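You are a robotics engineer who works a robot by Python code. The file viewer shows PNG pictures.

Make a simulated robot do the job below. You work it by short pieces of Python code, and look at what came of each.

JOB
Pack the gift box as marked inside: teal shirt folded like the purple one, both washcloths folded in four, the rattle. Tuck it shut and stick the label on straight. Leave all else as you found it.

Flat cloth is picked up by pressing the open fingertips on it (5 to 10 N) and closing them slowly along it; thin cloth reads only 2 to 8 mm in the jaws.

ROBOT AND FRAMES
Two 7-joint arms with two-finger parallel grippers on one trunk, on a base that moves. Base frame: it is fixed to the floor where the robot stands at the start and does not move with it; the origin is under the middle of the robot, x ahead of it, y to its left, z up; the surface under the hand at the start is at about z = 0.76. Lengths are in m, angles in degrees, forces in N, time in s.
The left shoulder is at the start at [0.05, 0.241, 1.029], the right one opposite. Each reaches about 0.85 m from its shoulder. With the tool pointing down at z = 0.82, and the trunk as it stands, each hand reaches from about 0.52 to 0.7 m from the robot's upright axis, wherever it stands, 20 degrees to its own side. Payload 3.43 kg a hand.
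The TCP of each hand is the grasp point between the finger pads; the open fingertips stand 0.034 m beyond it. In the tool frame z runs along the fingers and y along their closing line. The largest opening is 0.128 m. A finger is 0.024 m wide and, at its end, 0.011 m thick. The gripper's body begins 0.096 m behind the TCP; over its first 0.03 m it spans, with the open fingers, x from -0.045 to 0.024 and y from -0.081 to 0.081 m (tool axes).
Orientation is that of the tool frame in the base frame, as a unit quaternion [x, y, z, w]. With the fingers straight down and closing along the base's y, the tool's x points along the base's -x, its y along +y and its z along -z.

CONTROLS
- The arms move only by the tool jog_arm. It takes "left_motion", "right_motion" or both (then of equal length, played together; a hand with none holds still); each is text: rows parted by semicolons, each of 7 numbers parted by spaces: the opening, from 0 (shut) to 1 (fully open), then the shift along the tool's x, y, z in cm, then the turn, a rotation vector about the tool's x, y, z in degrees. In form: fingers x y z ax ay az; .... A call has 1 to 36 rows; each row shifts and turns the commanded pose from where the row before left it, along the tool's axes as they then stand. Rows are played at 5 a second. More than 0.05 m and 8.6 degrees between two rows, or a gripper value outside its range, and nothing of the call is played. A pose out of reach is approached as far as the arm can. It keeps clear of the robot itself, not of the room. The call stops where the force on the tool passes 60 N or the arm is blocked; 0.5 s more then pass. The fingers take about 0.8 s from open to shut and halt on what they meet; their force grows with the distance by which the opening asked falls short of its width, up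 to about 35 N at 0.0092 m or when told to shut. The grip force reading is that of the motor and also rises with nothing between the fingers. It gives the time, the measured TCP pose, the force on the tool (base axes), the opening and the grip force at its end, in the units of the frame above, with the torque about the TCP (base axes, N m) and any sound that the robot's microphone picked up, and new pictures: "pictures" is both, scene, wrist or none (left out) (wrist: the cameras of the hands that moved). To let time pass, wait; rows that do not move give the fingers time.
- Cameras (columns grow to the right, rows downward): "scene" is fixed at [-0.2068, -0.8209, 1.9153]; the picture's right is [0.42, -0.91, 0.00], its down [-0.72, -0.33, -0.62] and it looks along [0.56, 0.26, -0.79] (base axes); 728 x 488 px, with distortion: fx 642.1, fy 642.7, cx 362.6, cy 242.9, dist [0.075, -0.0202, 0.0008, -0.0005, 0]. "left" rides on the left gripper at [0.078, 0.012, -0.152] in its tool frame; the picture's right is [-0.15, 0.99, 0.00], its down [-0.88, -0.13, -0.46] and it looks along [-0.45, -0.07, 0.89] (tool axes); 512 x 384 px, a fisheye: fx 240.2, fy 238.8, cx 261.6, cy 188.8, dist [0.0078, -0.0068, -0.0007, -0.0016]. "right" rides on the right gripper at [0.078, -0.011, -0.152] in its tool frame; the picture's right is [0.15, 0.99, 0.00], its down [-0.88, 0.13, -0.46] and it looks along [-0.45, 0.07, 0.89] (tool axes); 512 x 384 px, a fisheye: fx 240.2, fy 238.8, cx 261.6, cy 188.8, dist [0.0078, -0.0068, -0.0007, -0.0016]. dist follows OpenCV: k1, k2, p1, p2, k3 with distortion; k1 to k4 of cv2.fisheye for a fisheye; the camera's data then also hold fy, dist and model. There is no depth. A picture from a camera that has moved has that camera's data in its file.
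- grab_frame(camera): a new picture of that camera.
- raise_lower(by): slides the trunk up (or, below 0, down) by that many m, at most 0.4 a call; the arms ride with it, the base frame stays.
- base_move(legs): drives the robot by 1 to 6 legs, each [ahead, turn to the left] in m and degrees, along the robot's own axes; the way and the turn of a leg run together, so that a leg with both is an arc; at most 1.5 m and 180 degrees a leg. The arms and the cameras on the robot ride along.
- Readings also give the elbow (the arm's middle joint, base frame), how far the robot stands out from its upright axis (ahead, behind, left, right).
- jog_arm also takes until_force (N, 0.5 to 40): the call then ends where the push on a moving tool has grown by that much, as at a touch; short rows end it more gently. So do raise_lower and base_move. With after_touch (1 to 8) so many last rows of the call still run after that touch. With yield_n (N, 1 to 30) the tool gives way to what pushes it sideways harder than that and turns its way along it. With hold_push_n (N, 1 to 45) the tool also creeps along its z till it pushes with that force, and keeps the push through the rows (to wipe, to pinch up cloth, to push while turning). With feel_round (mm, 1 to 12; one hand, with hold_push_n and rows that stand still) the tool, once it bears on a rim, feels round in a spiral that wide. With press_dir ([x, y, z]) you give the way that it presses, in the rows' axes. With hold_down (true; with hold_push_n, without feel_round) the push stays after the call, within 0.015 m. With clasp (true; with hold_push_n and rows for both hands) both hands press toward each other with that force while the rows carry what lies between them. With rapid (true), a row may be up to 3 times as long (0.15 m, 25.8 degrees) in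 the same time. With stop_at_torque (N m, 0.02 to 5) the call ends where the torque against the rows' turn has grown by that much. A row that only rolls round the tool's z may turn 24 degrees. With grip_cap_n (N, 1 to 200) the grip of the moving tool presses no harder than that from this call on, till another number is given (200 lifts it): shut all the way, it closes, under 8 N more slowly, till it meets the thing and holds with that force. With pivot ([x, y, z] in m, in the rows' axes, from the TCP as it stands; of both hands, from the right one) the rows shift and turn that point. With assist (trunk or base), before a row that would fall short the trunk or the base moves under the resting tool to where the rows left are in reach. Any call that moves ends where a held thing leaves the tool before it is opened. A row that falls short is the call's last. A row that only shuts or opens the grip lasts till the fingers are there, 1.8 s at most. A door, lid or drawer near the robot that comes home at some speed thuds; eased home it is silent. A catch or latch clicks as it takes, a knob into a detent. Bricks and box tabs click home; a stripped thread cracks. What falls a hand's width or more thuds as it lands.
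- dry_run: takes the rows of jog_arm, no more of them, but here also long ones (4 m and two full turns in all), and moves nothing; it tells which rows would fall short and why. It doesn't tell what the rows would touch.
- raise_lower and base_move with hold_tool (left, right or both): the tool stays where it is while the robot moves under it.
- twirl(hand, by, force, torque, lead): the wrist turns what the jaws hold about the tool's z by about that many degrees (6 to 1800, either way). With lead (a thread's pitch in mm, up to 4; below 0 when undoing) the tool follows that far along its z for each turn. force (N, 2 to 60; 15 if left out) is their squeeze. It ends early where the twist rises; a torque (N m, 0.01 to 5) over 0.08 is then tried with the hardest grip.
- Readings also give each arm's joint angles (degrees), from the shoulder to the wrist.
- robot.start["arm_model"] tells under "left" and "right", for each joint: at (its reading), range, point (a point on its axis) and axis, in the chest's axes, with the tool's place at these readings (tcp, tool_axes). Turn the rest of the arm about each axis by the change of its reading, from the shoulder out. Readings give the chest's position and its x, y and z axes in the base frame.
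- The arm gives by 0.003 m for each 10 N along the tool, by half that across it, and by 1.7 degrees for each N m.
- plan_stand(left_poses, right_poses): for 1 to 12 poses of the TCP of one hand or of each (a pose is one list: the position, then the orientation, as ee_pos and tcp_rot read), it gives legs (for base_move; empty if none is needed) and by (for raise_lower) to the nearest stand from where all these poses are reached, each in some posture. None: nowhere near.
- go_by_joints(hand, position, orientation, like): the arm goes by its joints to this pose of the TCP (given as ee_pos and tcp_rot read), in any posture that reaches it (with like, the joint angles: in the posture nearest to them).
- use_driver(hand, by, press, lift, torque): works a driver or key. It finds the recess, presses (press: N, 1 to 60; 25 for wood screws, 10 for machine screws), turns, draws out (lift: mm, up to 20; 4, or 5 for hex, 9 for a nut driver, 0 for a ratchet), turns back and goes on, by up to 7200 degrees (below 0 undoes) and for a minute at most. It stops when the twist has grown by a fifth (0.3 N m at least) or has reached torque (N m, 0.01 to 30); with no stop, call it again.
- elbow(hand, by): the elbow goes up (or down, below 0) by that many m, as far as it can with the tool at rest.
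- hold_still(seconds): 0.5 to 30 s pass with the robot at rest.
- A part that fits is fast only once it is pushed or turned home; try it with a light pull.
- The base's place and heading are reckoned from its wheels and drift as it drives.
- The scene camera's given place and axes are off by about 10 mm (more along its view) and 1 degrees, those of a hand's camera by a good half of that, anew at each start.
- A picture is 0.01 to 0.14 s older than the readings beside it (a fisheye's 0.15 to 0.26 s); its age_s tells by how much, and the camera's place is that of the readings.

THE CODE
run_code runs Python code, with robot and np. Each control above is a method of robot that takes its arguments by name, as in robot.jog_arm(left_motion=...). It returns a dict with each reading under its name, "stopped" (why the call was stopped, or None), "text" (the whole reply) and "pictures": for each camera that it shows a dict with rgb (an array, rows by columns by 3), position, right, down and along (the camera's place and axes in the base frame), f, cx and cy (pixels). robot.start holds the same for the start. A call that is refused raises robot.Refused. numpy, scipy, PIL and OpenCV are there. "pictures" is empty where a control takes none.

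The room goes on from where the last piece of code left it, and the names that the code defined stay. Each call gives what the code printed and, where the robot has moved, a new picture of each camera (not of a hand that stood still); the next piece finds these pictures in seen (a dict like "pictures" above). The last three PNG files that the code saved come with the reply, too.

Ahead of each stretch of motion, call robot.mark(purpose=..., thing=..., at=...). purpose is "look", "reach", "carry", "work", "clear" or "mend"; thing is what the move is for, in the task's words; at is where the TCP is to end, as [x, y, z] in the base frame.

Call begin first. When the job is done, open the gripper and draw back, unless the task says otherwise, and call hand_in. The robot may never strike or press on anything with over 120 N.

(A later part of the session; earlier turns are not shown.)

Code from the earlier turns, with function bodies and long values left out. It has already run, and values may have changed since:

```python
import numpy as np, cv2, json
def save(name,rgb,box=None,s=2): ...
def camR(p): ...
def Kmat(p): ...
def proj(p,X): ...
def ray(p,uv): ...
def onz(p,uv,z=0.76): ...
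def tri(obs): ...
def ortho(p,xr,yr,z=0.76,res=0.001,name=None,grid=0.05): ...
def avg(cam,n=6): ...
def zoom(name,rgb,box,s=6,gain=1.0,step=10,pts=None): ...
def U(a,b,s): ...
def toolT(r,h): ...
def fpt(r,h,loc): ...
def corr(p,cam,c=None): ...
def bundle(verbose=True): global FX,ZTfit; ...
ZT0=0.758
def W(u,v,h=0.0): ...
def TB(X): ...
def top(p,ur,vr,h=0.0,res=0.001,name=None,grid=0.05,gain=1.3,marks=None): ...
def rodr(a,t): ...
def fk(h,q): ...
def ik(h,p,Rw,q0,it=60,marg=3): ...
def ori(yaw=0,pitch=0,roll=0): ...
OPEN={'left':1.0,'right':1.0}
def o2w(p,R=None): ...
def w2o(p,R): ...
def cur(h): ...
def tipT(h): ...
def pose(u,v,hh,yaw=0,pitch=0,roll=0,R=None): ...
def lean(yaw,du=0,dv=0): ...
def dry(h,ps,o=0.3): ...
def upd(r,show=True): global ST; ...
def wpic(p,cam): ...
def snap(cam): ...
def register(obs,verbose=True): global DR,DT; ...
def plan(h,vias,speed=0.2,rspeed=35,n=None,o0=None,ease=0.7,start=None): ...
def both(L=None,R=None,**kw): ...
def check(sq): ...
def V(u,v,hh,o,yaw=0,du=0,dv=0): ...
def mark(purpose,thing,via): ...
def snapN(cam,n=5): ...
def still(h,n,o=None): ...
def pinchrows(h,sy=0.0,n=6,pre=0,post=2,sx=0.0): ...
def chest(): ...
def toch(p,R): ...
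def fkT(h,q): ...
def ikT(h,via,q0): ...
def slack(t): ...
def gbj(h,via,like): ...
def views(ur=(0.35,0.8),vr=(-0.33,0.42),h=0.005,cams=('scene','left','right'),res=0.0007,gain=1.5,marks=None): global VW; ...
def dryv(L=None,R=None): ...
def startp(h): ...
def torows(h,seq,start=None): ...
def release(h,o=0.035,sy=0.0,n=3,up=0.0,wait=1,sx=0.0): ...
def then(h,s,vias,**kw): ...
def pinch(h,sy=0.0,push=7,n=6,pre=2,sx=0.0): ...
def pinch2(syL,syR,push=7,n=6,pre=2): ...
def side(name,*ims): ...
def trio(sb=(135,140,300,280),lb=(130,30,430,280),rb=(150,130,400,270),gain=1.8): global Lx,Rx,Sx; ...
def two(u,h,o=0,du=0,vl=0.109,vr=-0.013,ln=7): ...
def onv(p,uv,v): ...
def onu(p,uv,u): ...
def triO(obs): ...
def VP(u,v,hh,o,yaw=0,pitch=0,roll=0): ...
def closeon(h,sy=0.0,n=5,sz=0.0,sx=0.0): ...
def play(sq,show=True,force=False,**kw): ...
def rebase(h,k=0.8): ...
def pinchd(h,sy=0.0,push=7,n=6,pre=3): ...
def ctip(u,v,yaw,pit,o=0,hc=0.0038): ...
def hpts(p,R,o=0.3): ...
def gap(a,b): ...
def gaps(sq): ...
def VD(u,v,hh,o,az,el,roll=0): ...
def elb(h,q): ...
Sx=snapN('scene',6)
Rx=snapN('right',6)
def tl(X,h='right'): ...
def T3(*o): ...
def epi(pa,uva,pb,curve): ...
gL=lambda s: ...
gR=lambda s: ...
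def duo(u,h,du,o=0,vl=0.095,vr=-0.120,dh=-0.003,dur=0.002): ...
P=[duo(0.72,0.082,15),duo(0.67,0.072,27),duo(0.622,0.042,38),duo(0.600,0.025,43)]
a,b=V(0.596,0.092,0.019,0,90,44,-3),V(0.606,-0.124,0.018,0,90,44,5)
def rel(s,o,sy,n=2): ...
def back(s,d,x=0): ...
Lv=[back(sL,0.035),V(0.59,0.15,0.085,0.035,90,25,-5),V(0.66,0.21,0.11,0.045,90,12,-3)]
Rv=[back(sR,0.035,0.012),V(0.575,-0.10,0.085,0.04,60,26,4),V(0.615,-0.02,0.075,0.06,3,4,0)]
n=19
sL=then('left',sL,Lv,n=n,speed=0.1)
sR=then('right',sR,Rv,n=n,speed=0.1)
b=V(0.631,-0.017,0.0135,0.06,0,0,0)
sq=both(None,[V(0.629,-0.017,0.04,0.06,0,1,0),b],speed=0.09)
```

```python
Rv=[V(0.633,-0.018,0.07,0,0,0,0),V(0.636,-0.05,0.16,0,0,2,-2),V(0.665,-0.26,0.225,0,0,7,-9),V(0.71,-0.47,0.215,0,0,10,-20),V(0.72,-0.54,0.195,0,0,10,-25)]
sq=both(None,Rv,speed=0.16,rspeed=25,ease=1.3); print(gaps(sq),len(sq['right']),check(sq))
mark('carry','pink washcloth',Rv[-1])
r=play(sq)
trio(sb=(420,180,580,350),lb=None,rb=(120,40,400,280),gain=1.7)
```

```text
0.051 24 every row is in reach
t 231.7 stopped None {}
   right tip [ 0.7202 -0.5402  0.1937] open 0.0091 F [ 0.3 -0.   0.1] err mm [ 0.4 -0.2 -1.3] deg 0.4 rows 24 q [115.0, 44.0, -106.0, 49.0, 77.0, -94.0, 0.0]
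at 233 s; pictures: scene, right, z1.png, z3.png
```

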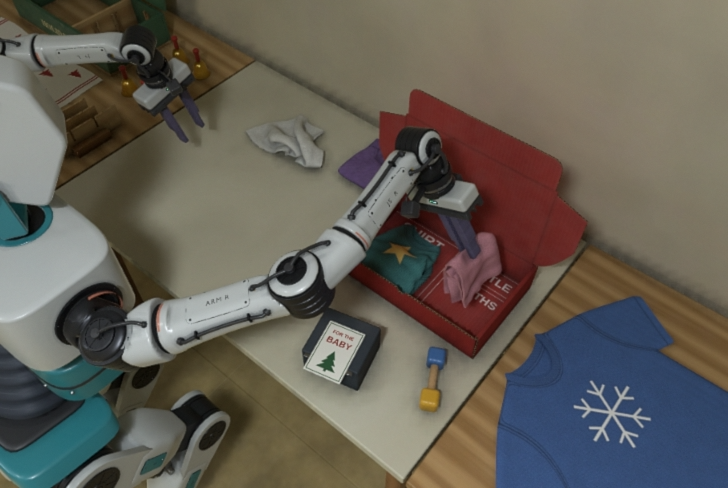

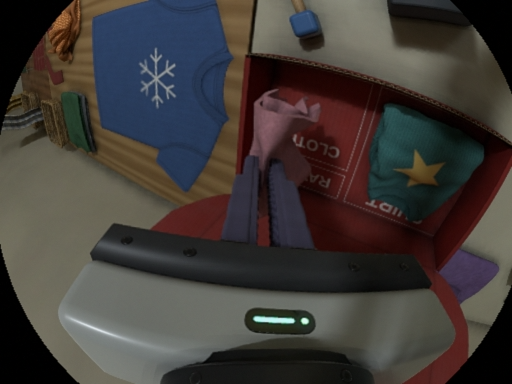

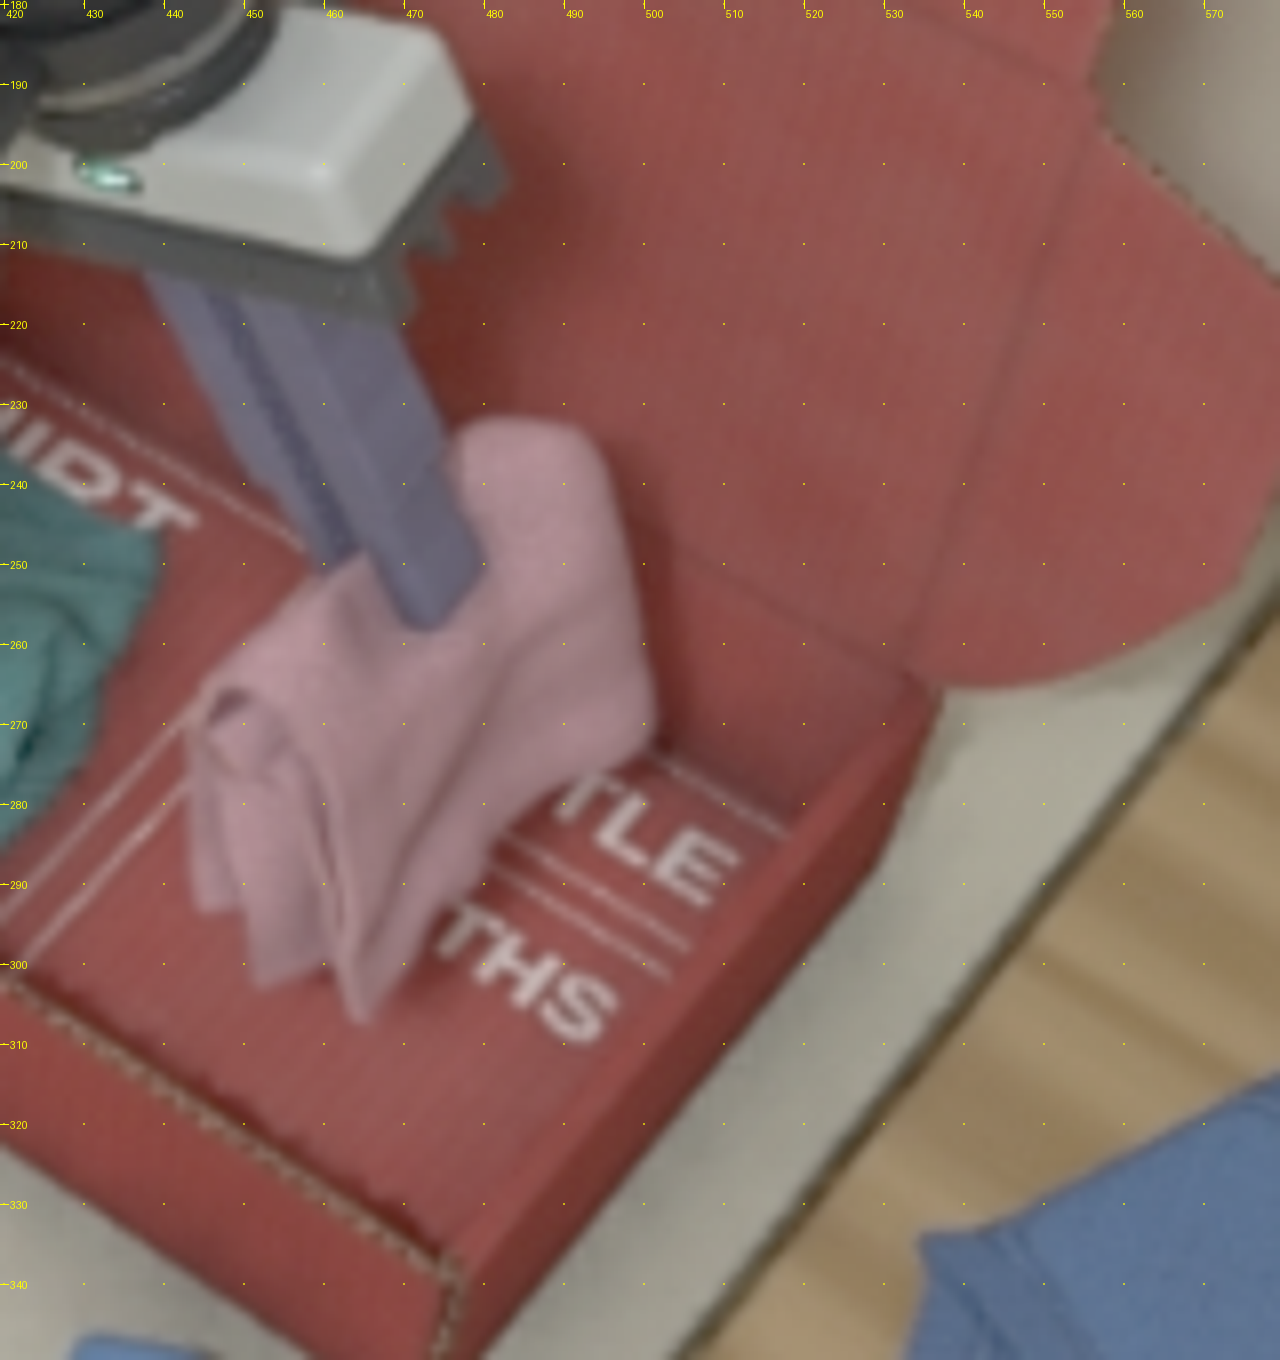

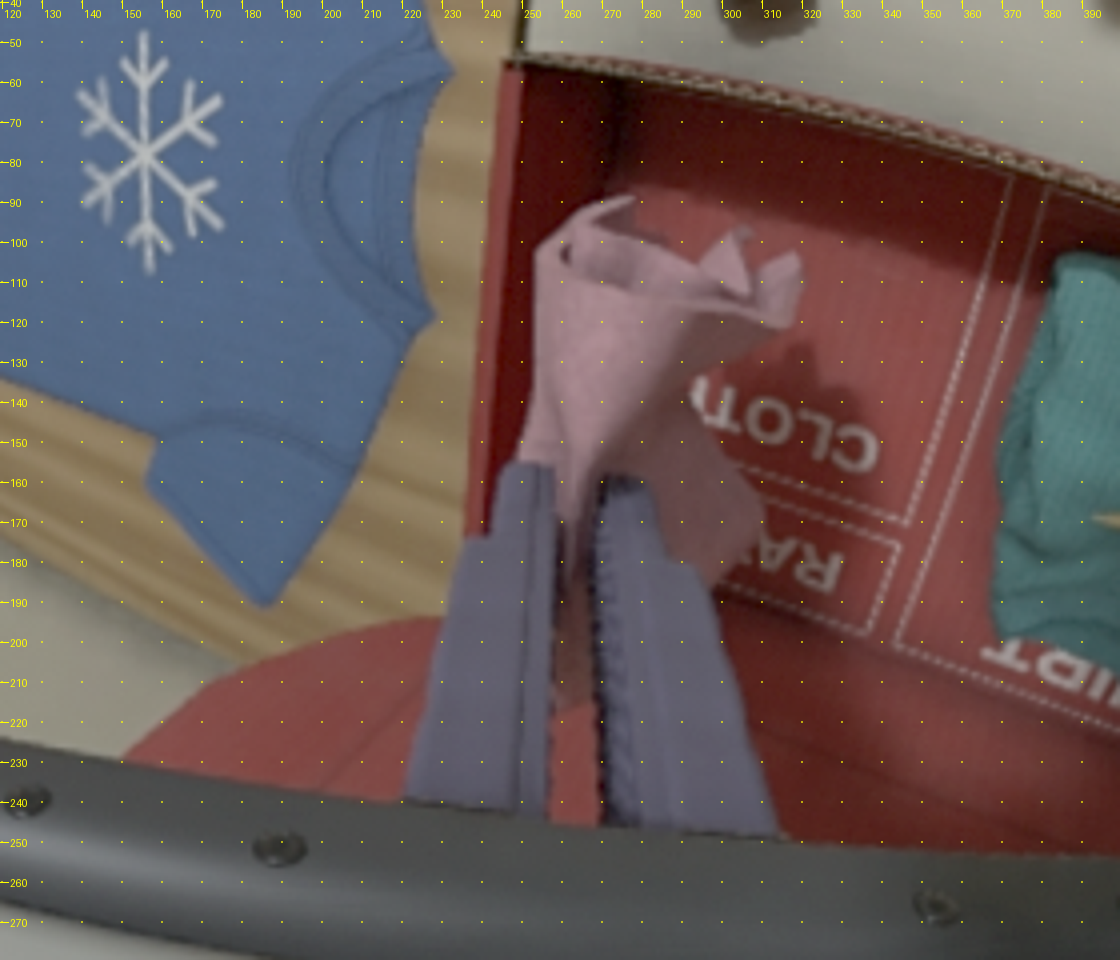

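```python
T3((Sx,(464.5,307)),(Rx,(277,89)))
T3((Sx,(452,303)),(Rx,(305,97)))
T3((Sx,(444,293)),(Rx,(318,103)))
T3((Sx,(447,267)),(Rx,(272,108)))
for uv in((310,165),(296,187),(300,148)):
    T3((Sx,(501,272)),(Rx,uv))
print('box FR inner top',TB(onz(Rx,(249,57),ZT0+0.078)),TB(onz(Rx,(240,170),ZT0+0.078)),'field',[TB(onz(Rx,uv,ZT0+0.005)).round(3).ravel() for uv in((346,170),(371,85),(344,176),(336,198))])
print('shirt',[TB(onz(Rx,uv,ZT0+0.02)).round(3).ravel() for uv in((382,105),(370,150),(368,190))])
```

```text
[ 0.6677 -0.5731  0.0992] [0.6 1. ]
[ 0.6735 -0.5435  0.0781] [1.  1.7]
[ 0.6722 -0.523   0.0957] [1.1 1.9]
[ 0.6534 -0.5303  0.2115] [2.  5.3]
[ 0.8446 -0.5464 -0.0231] [10.8 12.7]
[ 0.8729 -0.5518 -0.0215] [0.6 0.7]
[ 0.7893 -0.5607  0.0455] [14.2 19.1]
box FR inner top [[ 0.63819727 -0.62567588  0.078     ]] [[ 0.81101551 -0.62443136  0.078     ]] field [array([ 0.79 , -0.472,  0.005]), array([ 0.647, -0.473,  0.005]), array([ 0.802, -0.472,  0.005]), array([ 0.849, -0.472,  0.005])]
shirt [array([ 0.668, -0.451,  0.02 ]), array([ 0.737, -0.447,  0.02 ]), array([ 0.802, -0.427,  0.02 ])]
at 233 s; pictures: none, as the robot has not moved
```

```python
Rv=[V(0.722,-0.553,0.16,0,0,10,-26),V(0.723,-0.588,0.128,0,0,9,-28),V(0.724,-0.575,0.10,0,0,7,-31),V(0.724,-0.538,0.062,0,0,5,-38),V(0.724,-0.497,0.032,0,0,3,-45)]
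sq=both(None,Rv,speed=0.08,rspeed=25,ease=1.0); print(len(sq['right']),check(sq))
mark('carry','pink washcloth',Rv[-1])
r=play(sq)
trio(sb=(400,210,560,360),lb=None,rb=(120,40,400,280),gain=1.7)
top(Rx,(0.6,0.88),(-0.66,-0.4),0.015,0.0003,'o3.png',grid=0.02,gain=1.6)
```

```text
17 every row is in reach
t 236.6 stopped None {}
   right tip [ 0.7224 -0.4971  0.0317] open 0.0089 F [-0.5 -0.  -0.8] err mm [-1.4 -0.  -0.4] deg 0.51 rows 17 q [98.0, 34.0, -118.0, 58.0, 66.0, -90.0, 26.0]
at 237 s; pictures: scene, right, z1.png, z3.png, o3.png
```

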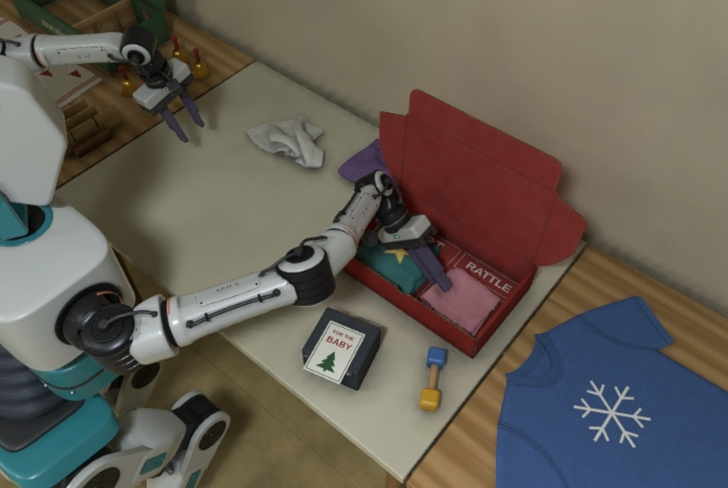

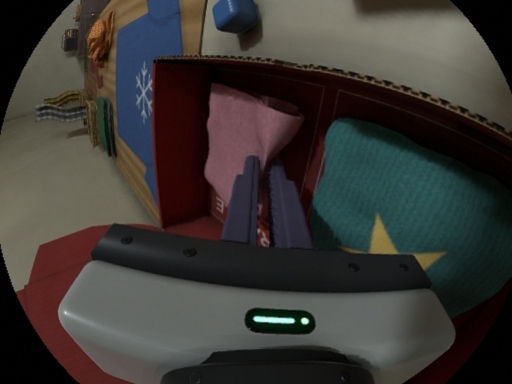

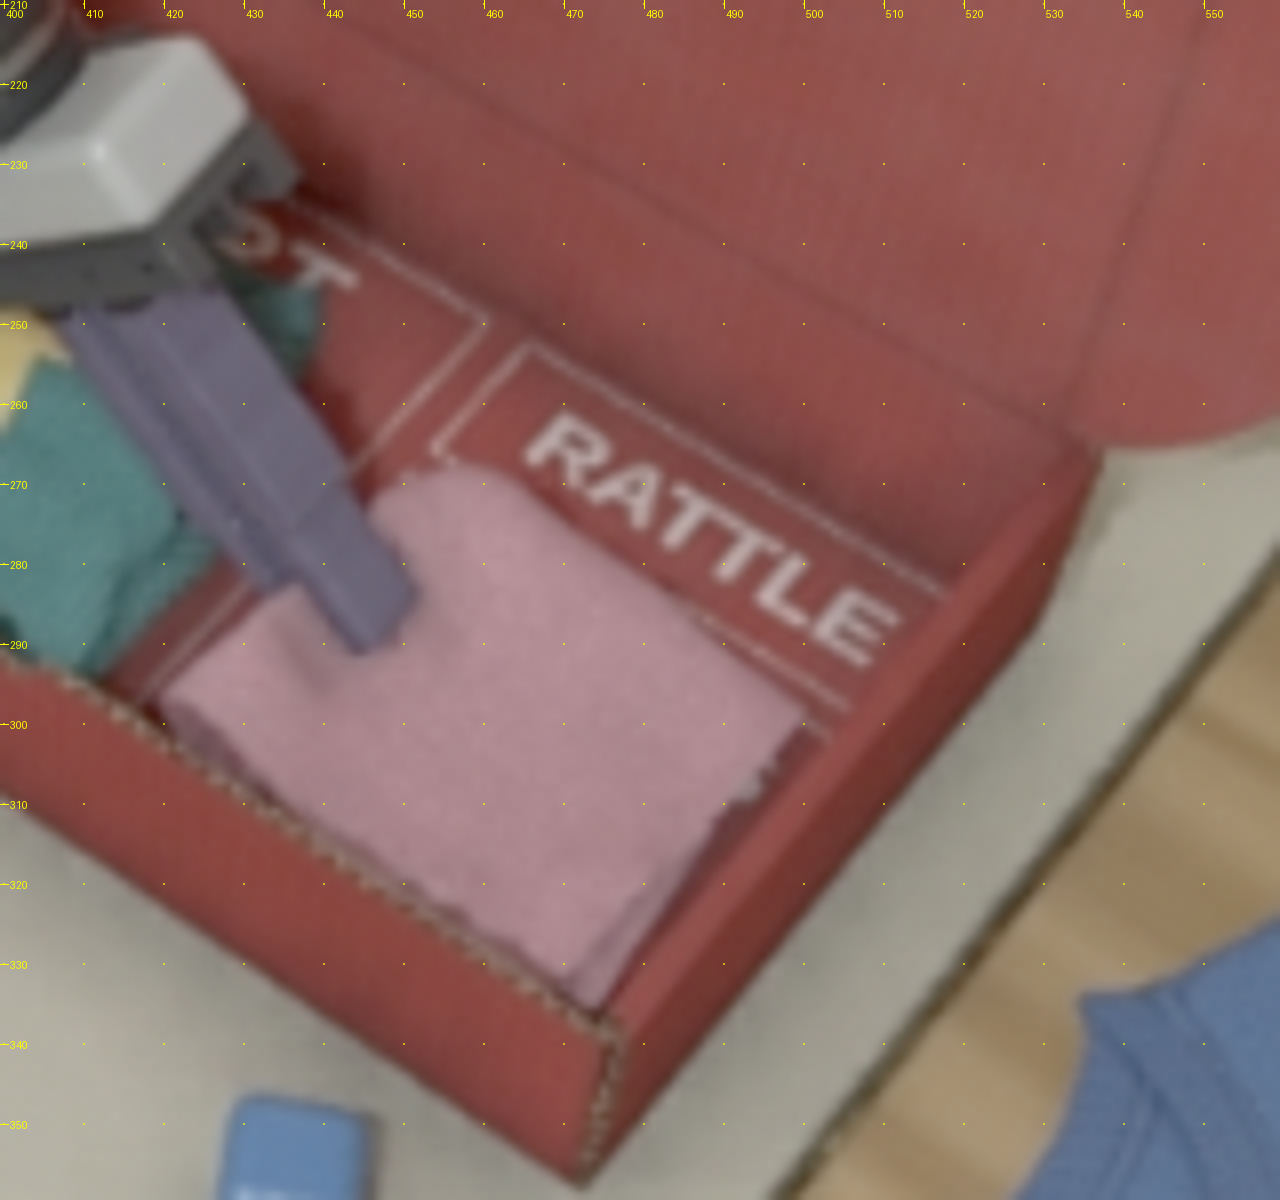

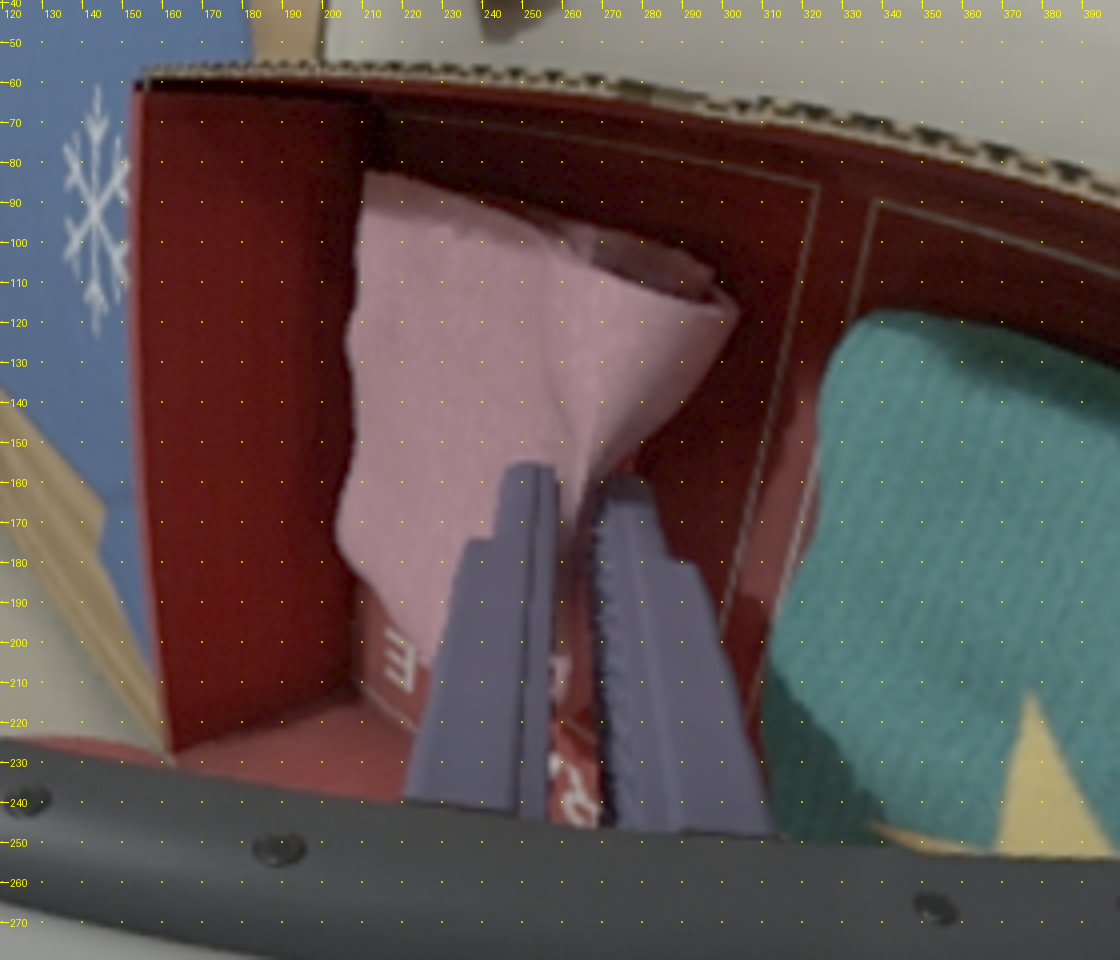

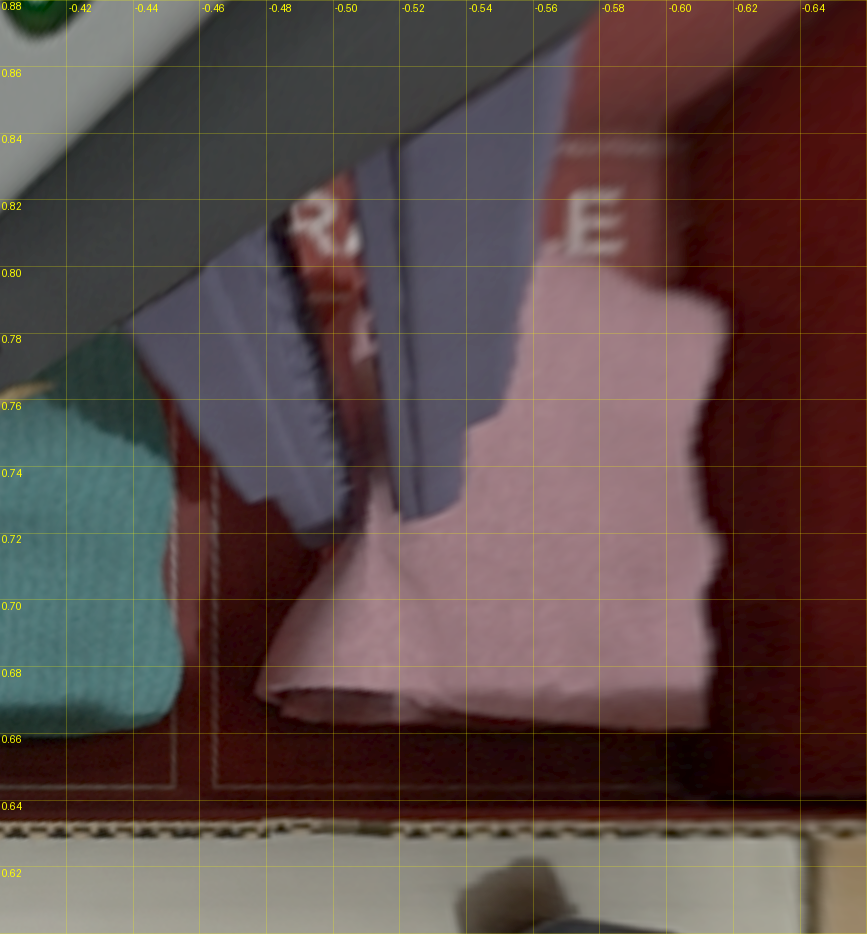

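```python
Sx=snapN('scene',4); Lx=snapN('left',4)
zoom('z1.png',Sx['rgb'],(235,105,335,175),12,1.0); zoom('z2.png',Lx['rgb'],(80,0,200,170),7,1.3)
top(Lx,(0.76,0.99),(-0.06,0.26),0.005,0.0003,'o2.png',grid=0.02,gain=1.4)
```

```text
at 237 s; pictures: z1.png, z2.png, o2.png
```

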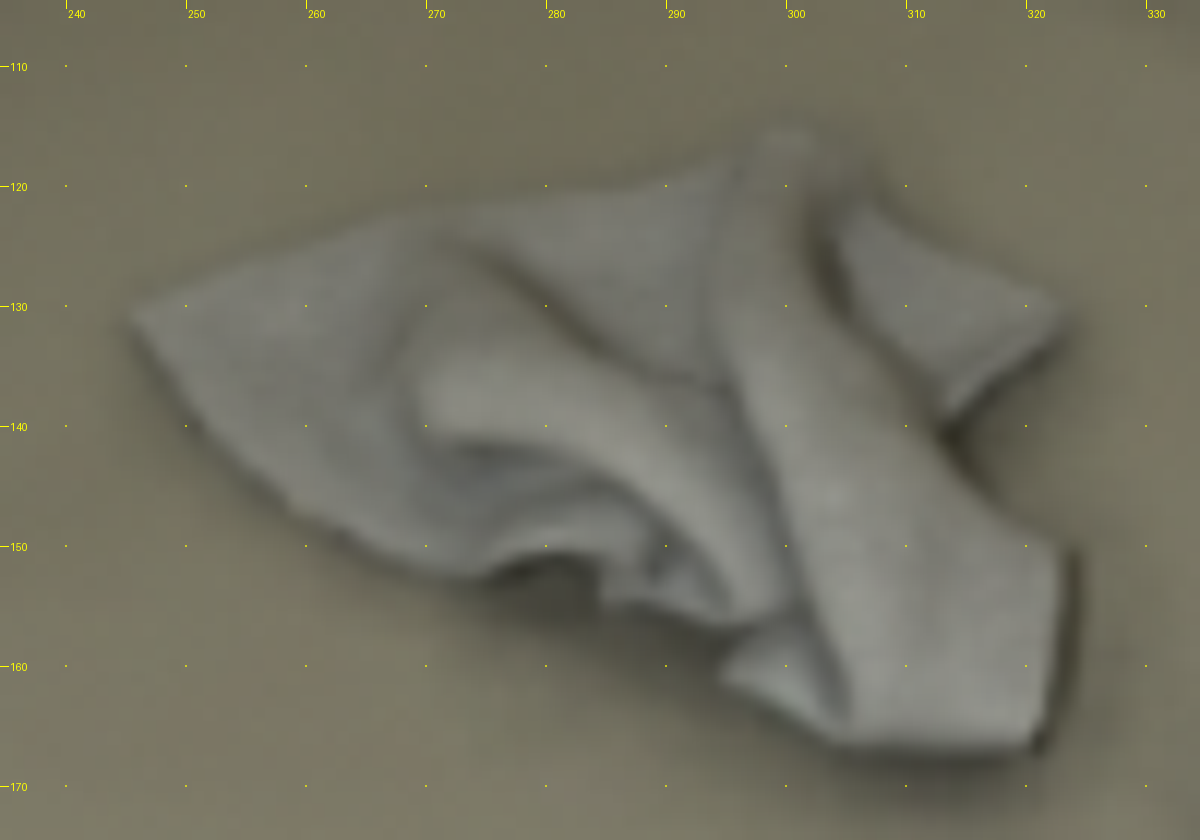

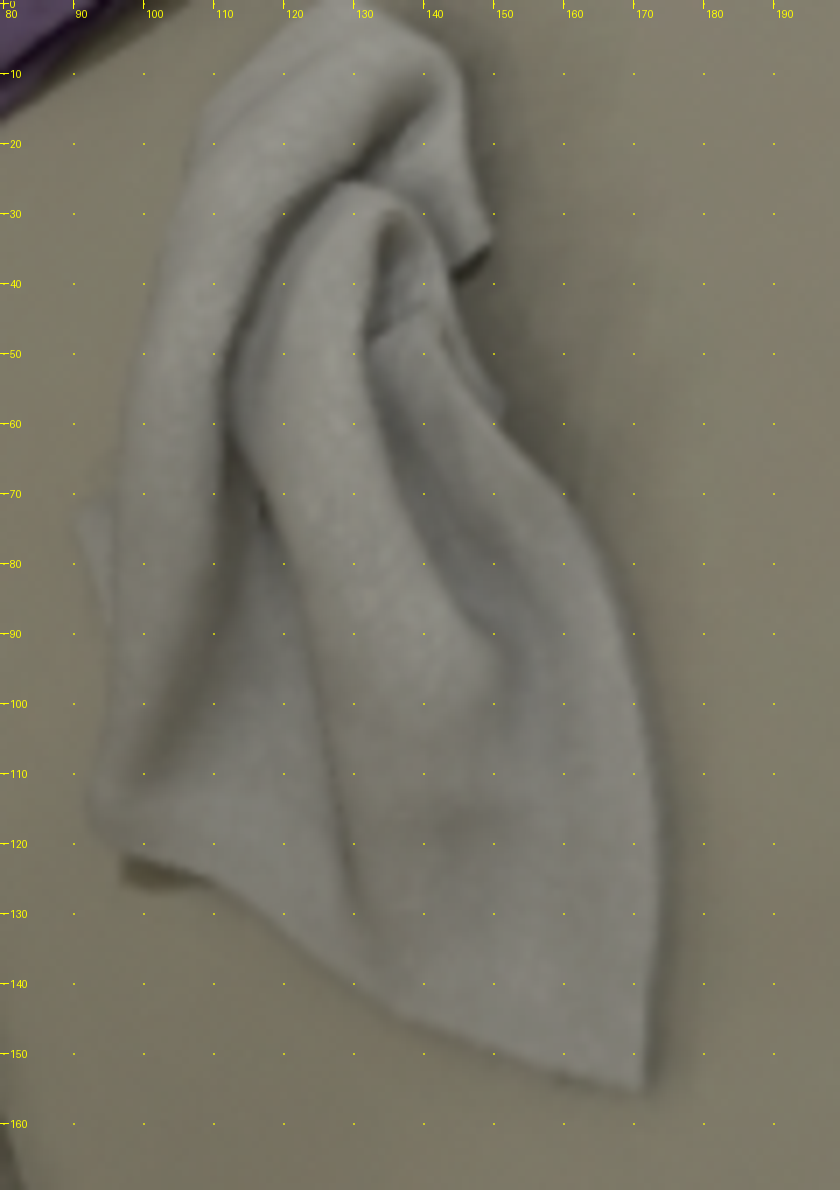

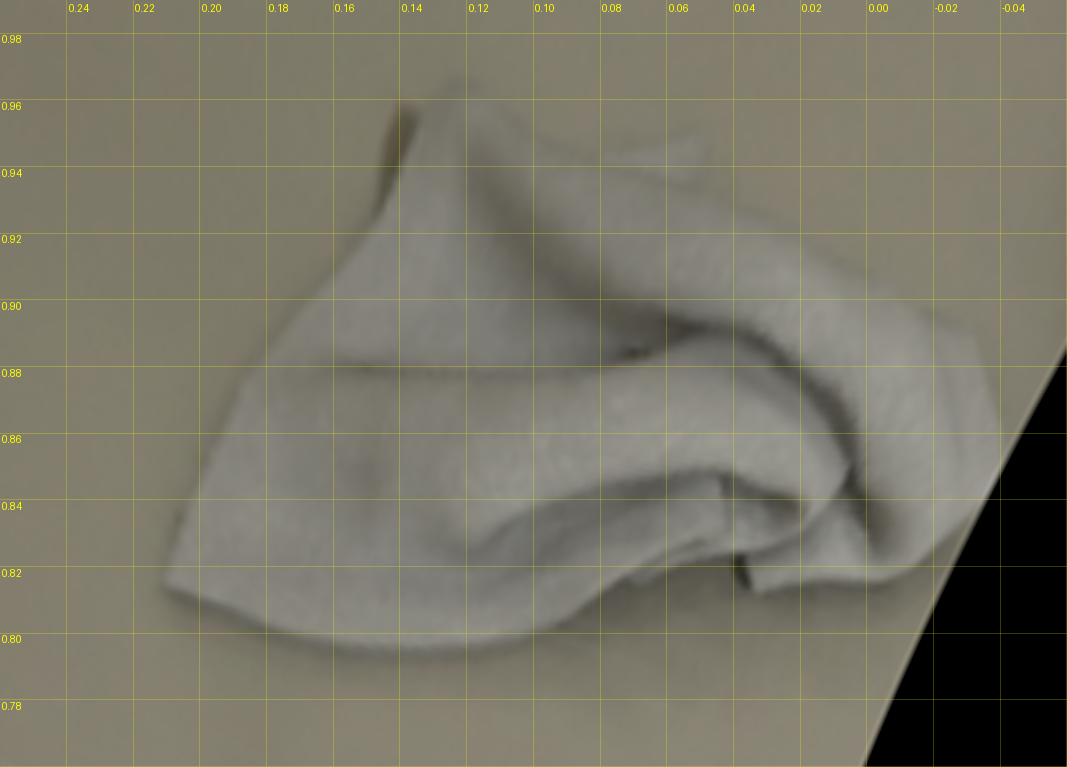

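```python
sR=plan('right',[V(0.724,-0.489,0.028,0,0,3,-46)],n=2)
sR=rel(sR,0.024,-0.007)
sR=then('right',sR,[back(sR,0.04),V(0.69,-0.39,0.14,0.04,5,14,-28),V(0.62,-0.25,0.16,0.04,25,30,0),VD(0.60,-0.12,0.15,0.04,45,38,180)],n=17,speed=0.15)
b=VP(0.822,0.175,0.016,0.036,168,-19)
sL=plan('left',[VP(0.77,0.19,0.08,0.038,140,-14),VP(0.812,0.177,0.04,0.036,166,-19),b],n=17,speed=0.1)
sL=[(*cur('left'),OPEN['left'])]*(len(sR)-len(sL))+sL
sq={'left':sL,'right':sR}; print(gaps(sq),len(sR),check(sq))
mark('clear','pink washcloth',VD(0.60,-0.12,0.15,0.04,45,38,180))
r=play({h:s[:9] for h,s in sq.items()},show=False) if False else None
sq1={'right':sR[:11]}; r=play(sq1)
mark('reach','white washcloth corner',b)
sq2={'right':plan('right',[V(0.62,-0.25,0.16,0.04,25,30,0),VD(0.60,-0.12,0.15,0.04,45,38,180)],n=16,speed=0.15),'left':plan('left',[VP(0.77,0.19,0.08,0.038,140,-14),VP(0.812,0.177,0.04,0.036,166,-19),b],n=16,speed=0.1)}
print(gaps(sq2)); r=play(sq2)
trio(sb=(340,190,560,360),lb=(170,80,350,240),rb=None,gain=1.6)
```

```text
0.246 23 every row is in reach
t 239.4 stopped None {}
   right tip [ 0.6991 -0.4105  0.1291] open 0.0356 F [ 0.4 -0.1  0. ] err mm [-0.7 -1.4  0.2] deg 0.58 rows 11 q [113.0, 43.0, -110.0, 82.0, 73.0, -97.0, 30.0]
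0.246
t 243.2 stopped None {}
   right tip [ 0.6006 -0.1202  0.1509] open 0.0398 F [ 1.   0.1 -0.4] err mm [ 0.7 -0.3  1. ] deg 0.44 rows 16 q [104.0, 72.0, -94.0, 131.0, 84.0, -44.0, 20.0]
   left tip [0.8234 0.176  0.0166] open 0.0356 F [0.8 0.9 0.2] err mm [1.3 1.  0.6] deg 0.21 rows 16 q [94.0, 18.0, -99.0, 50.0, -89.0, 69.0, 21.0]
at 243 s; pictures: scene, right, left, z1.png, z2.png
```

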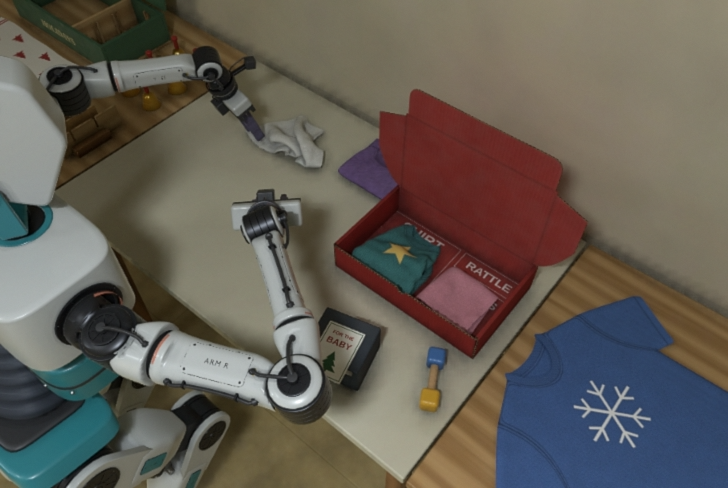

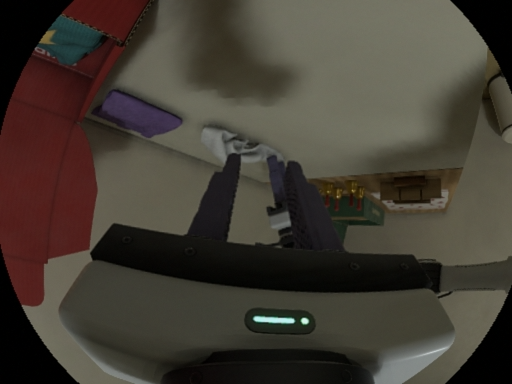

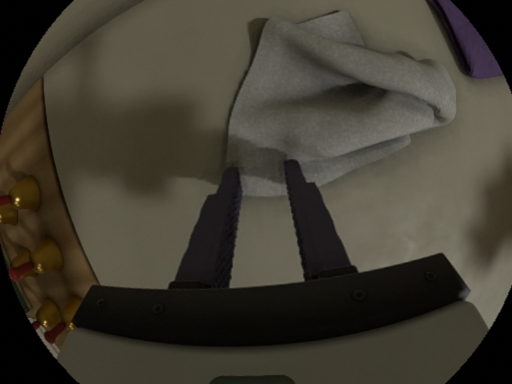

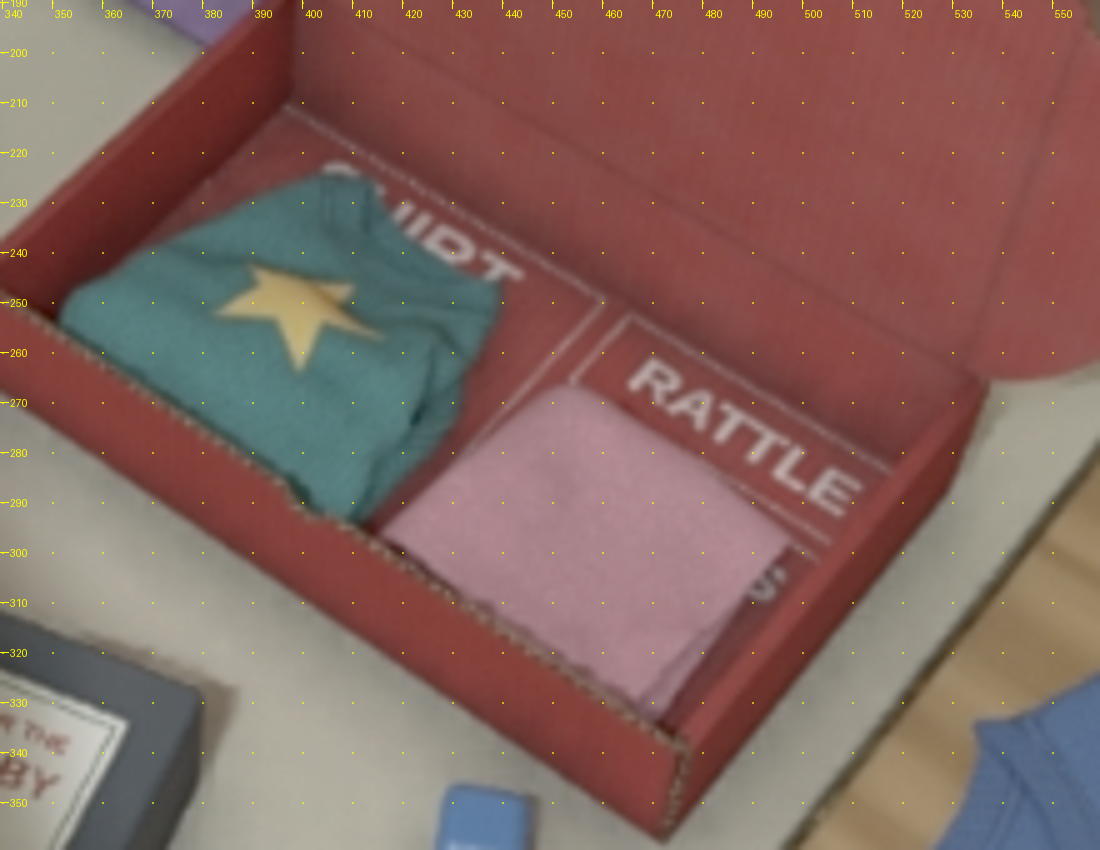

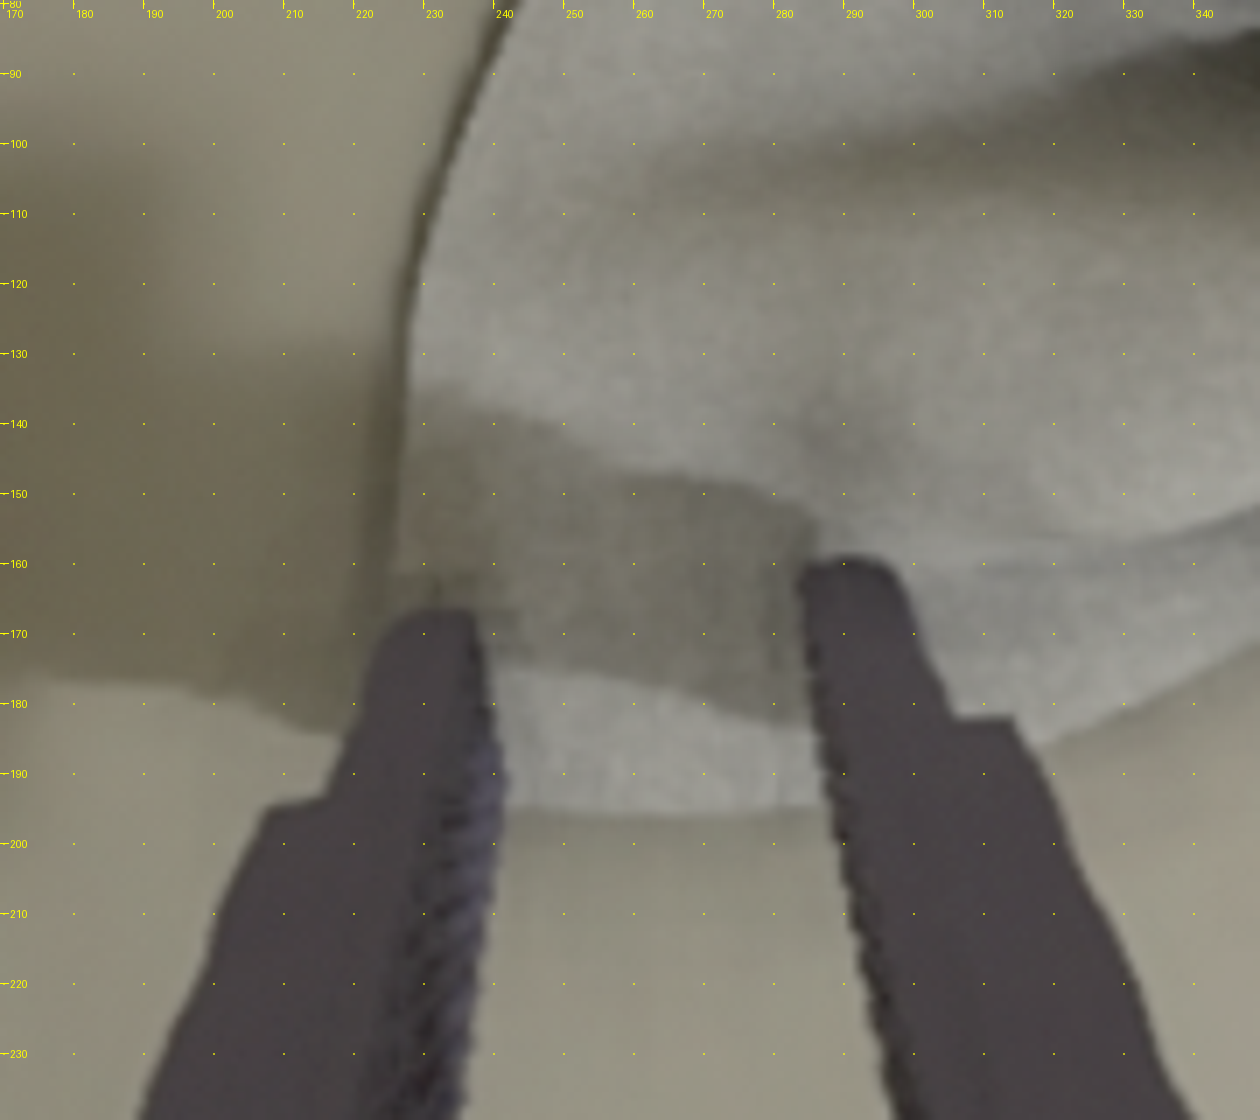

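```python
mark('reach','white washcloth corner',VP(0.822,0.175,0.009,0,168,-19))
r=pinchd('left',0.001,push=8,n=7,pre=4)
Lx=snapN('left',2); zoom('z2.png',Lx['rgb'],(170,80,350,240),6,1.6)
```

```text
pinch left stopped None tip [0.822  0.1743 0.0091] open 0.0041 grip 35.3 F [-0.  -1.4  7. ]
at 247 s; pictures: scene, left, z2.png
```

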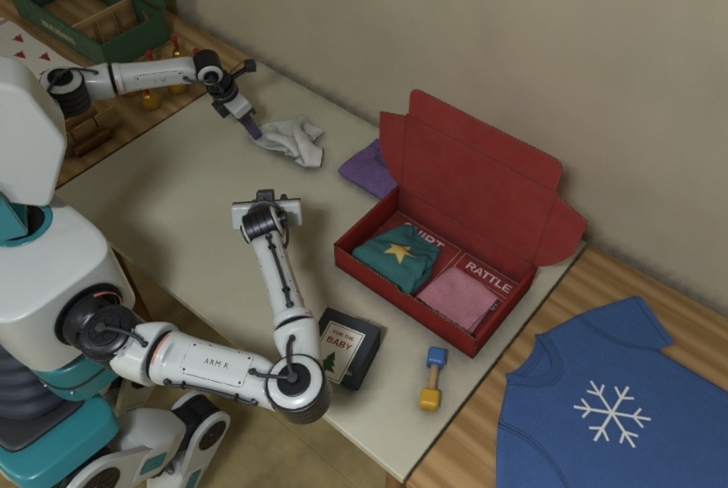

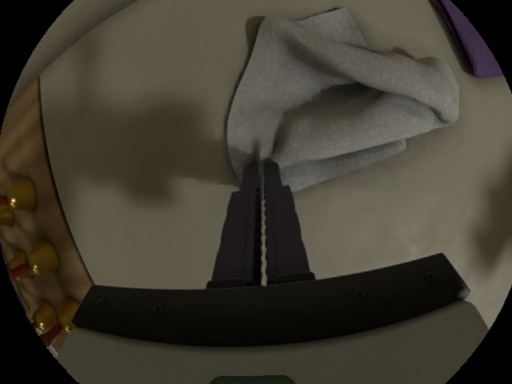

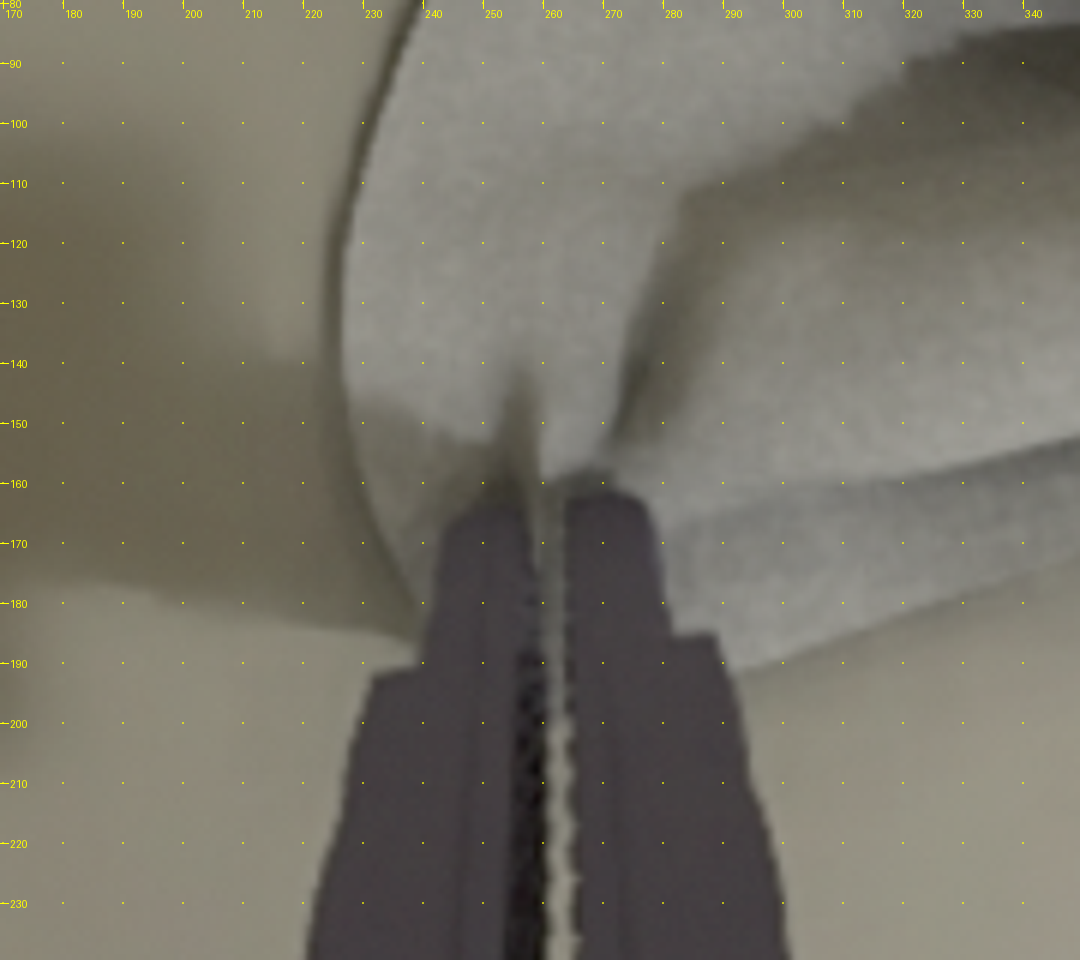

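```python
Lv=[VP(0.818,0.172,0.06,0,168,-20),V(0.785,0.14,0.2,0,168,25,-6),V(0.73,0.10,0.32,0,170,28,-10),V(0.68,0.08,0.36,0,172,28,-12)]
sq=both(Lv,None,speed=0.14,rspeed=25,ease=1.6); print(gaps(sq),len(sq['left']),check(sq))
mark('carry','white washcloth',Lv[-1])
r=play(sq)
robot.hold_still(seconds=1.0)
trio(sb=(150,30,300,190),lb=(160,40,380,260),rb=(180,120,380,270),gain=1.4)
```

```text
0.244 18 every row is in reach
t 251.3 stopped None {}
   left tip [0.6833 0.0801 0.3553] open 0.0039 F [-0.6 -0.6 -1.4] err mm [ 3.5 -0.1 -4.5] deg 0.68 rows 18 q [127.0, 21.0, -86.0, 70.0, -77.0, 91.0, 46.0]
at 255 s; pictures: scene, left, z1.png, z2.png, z3.png
```

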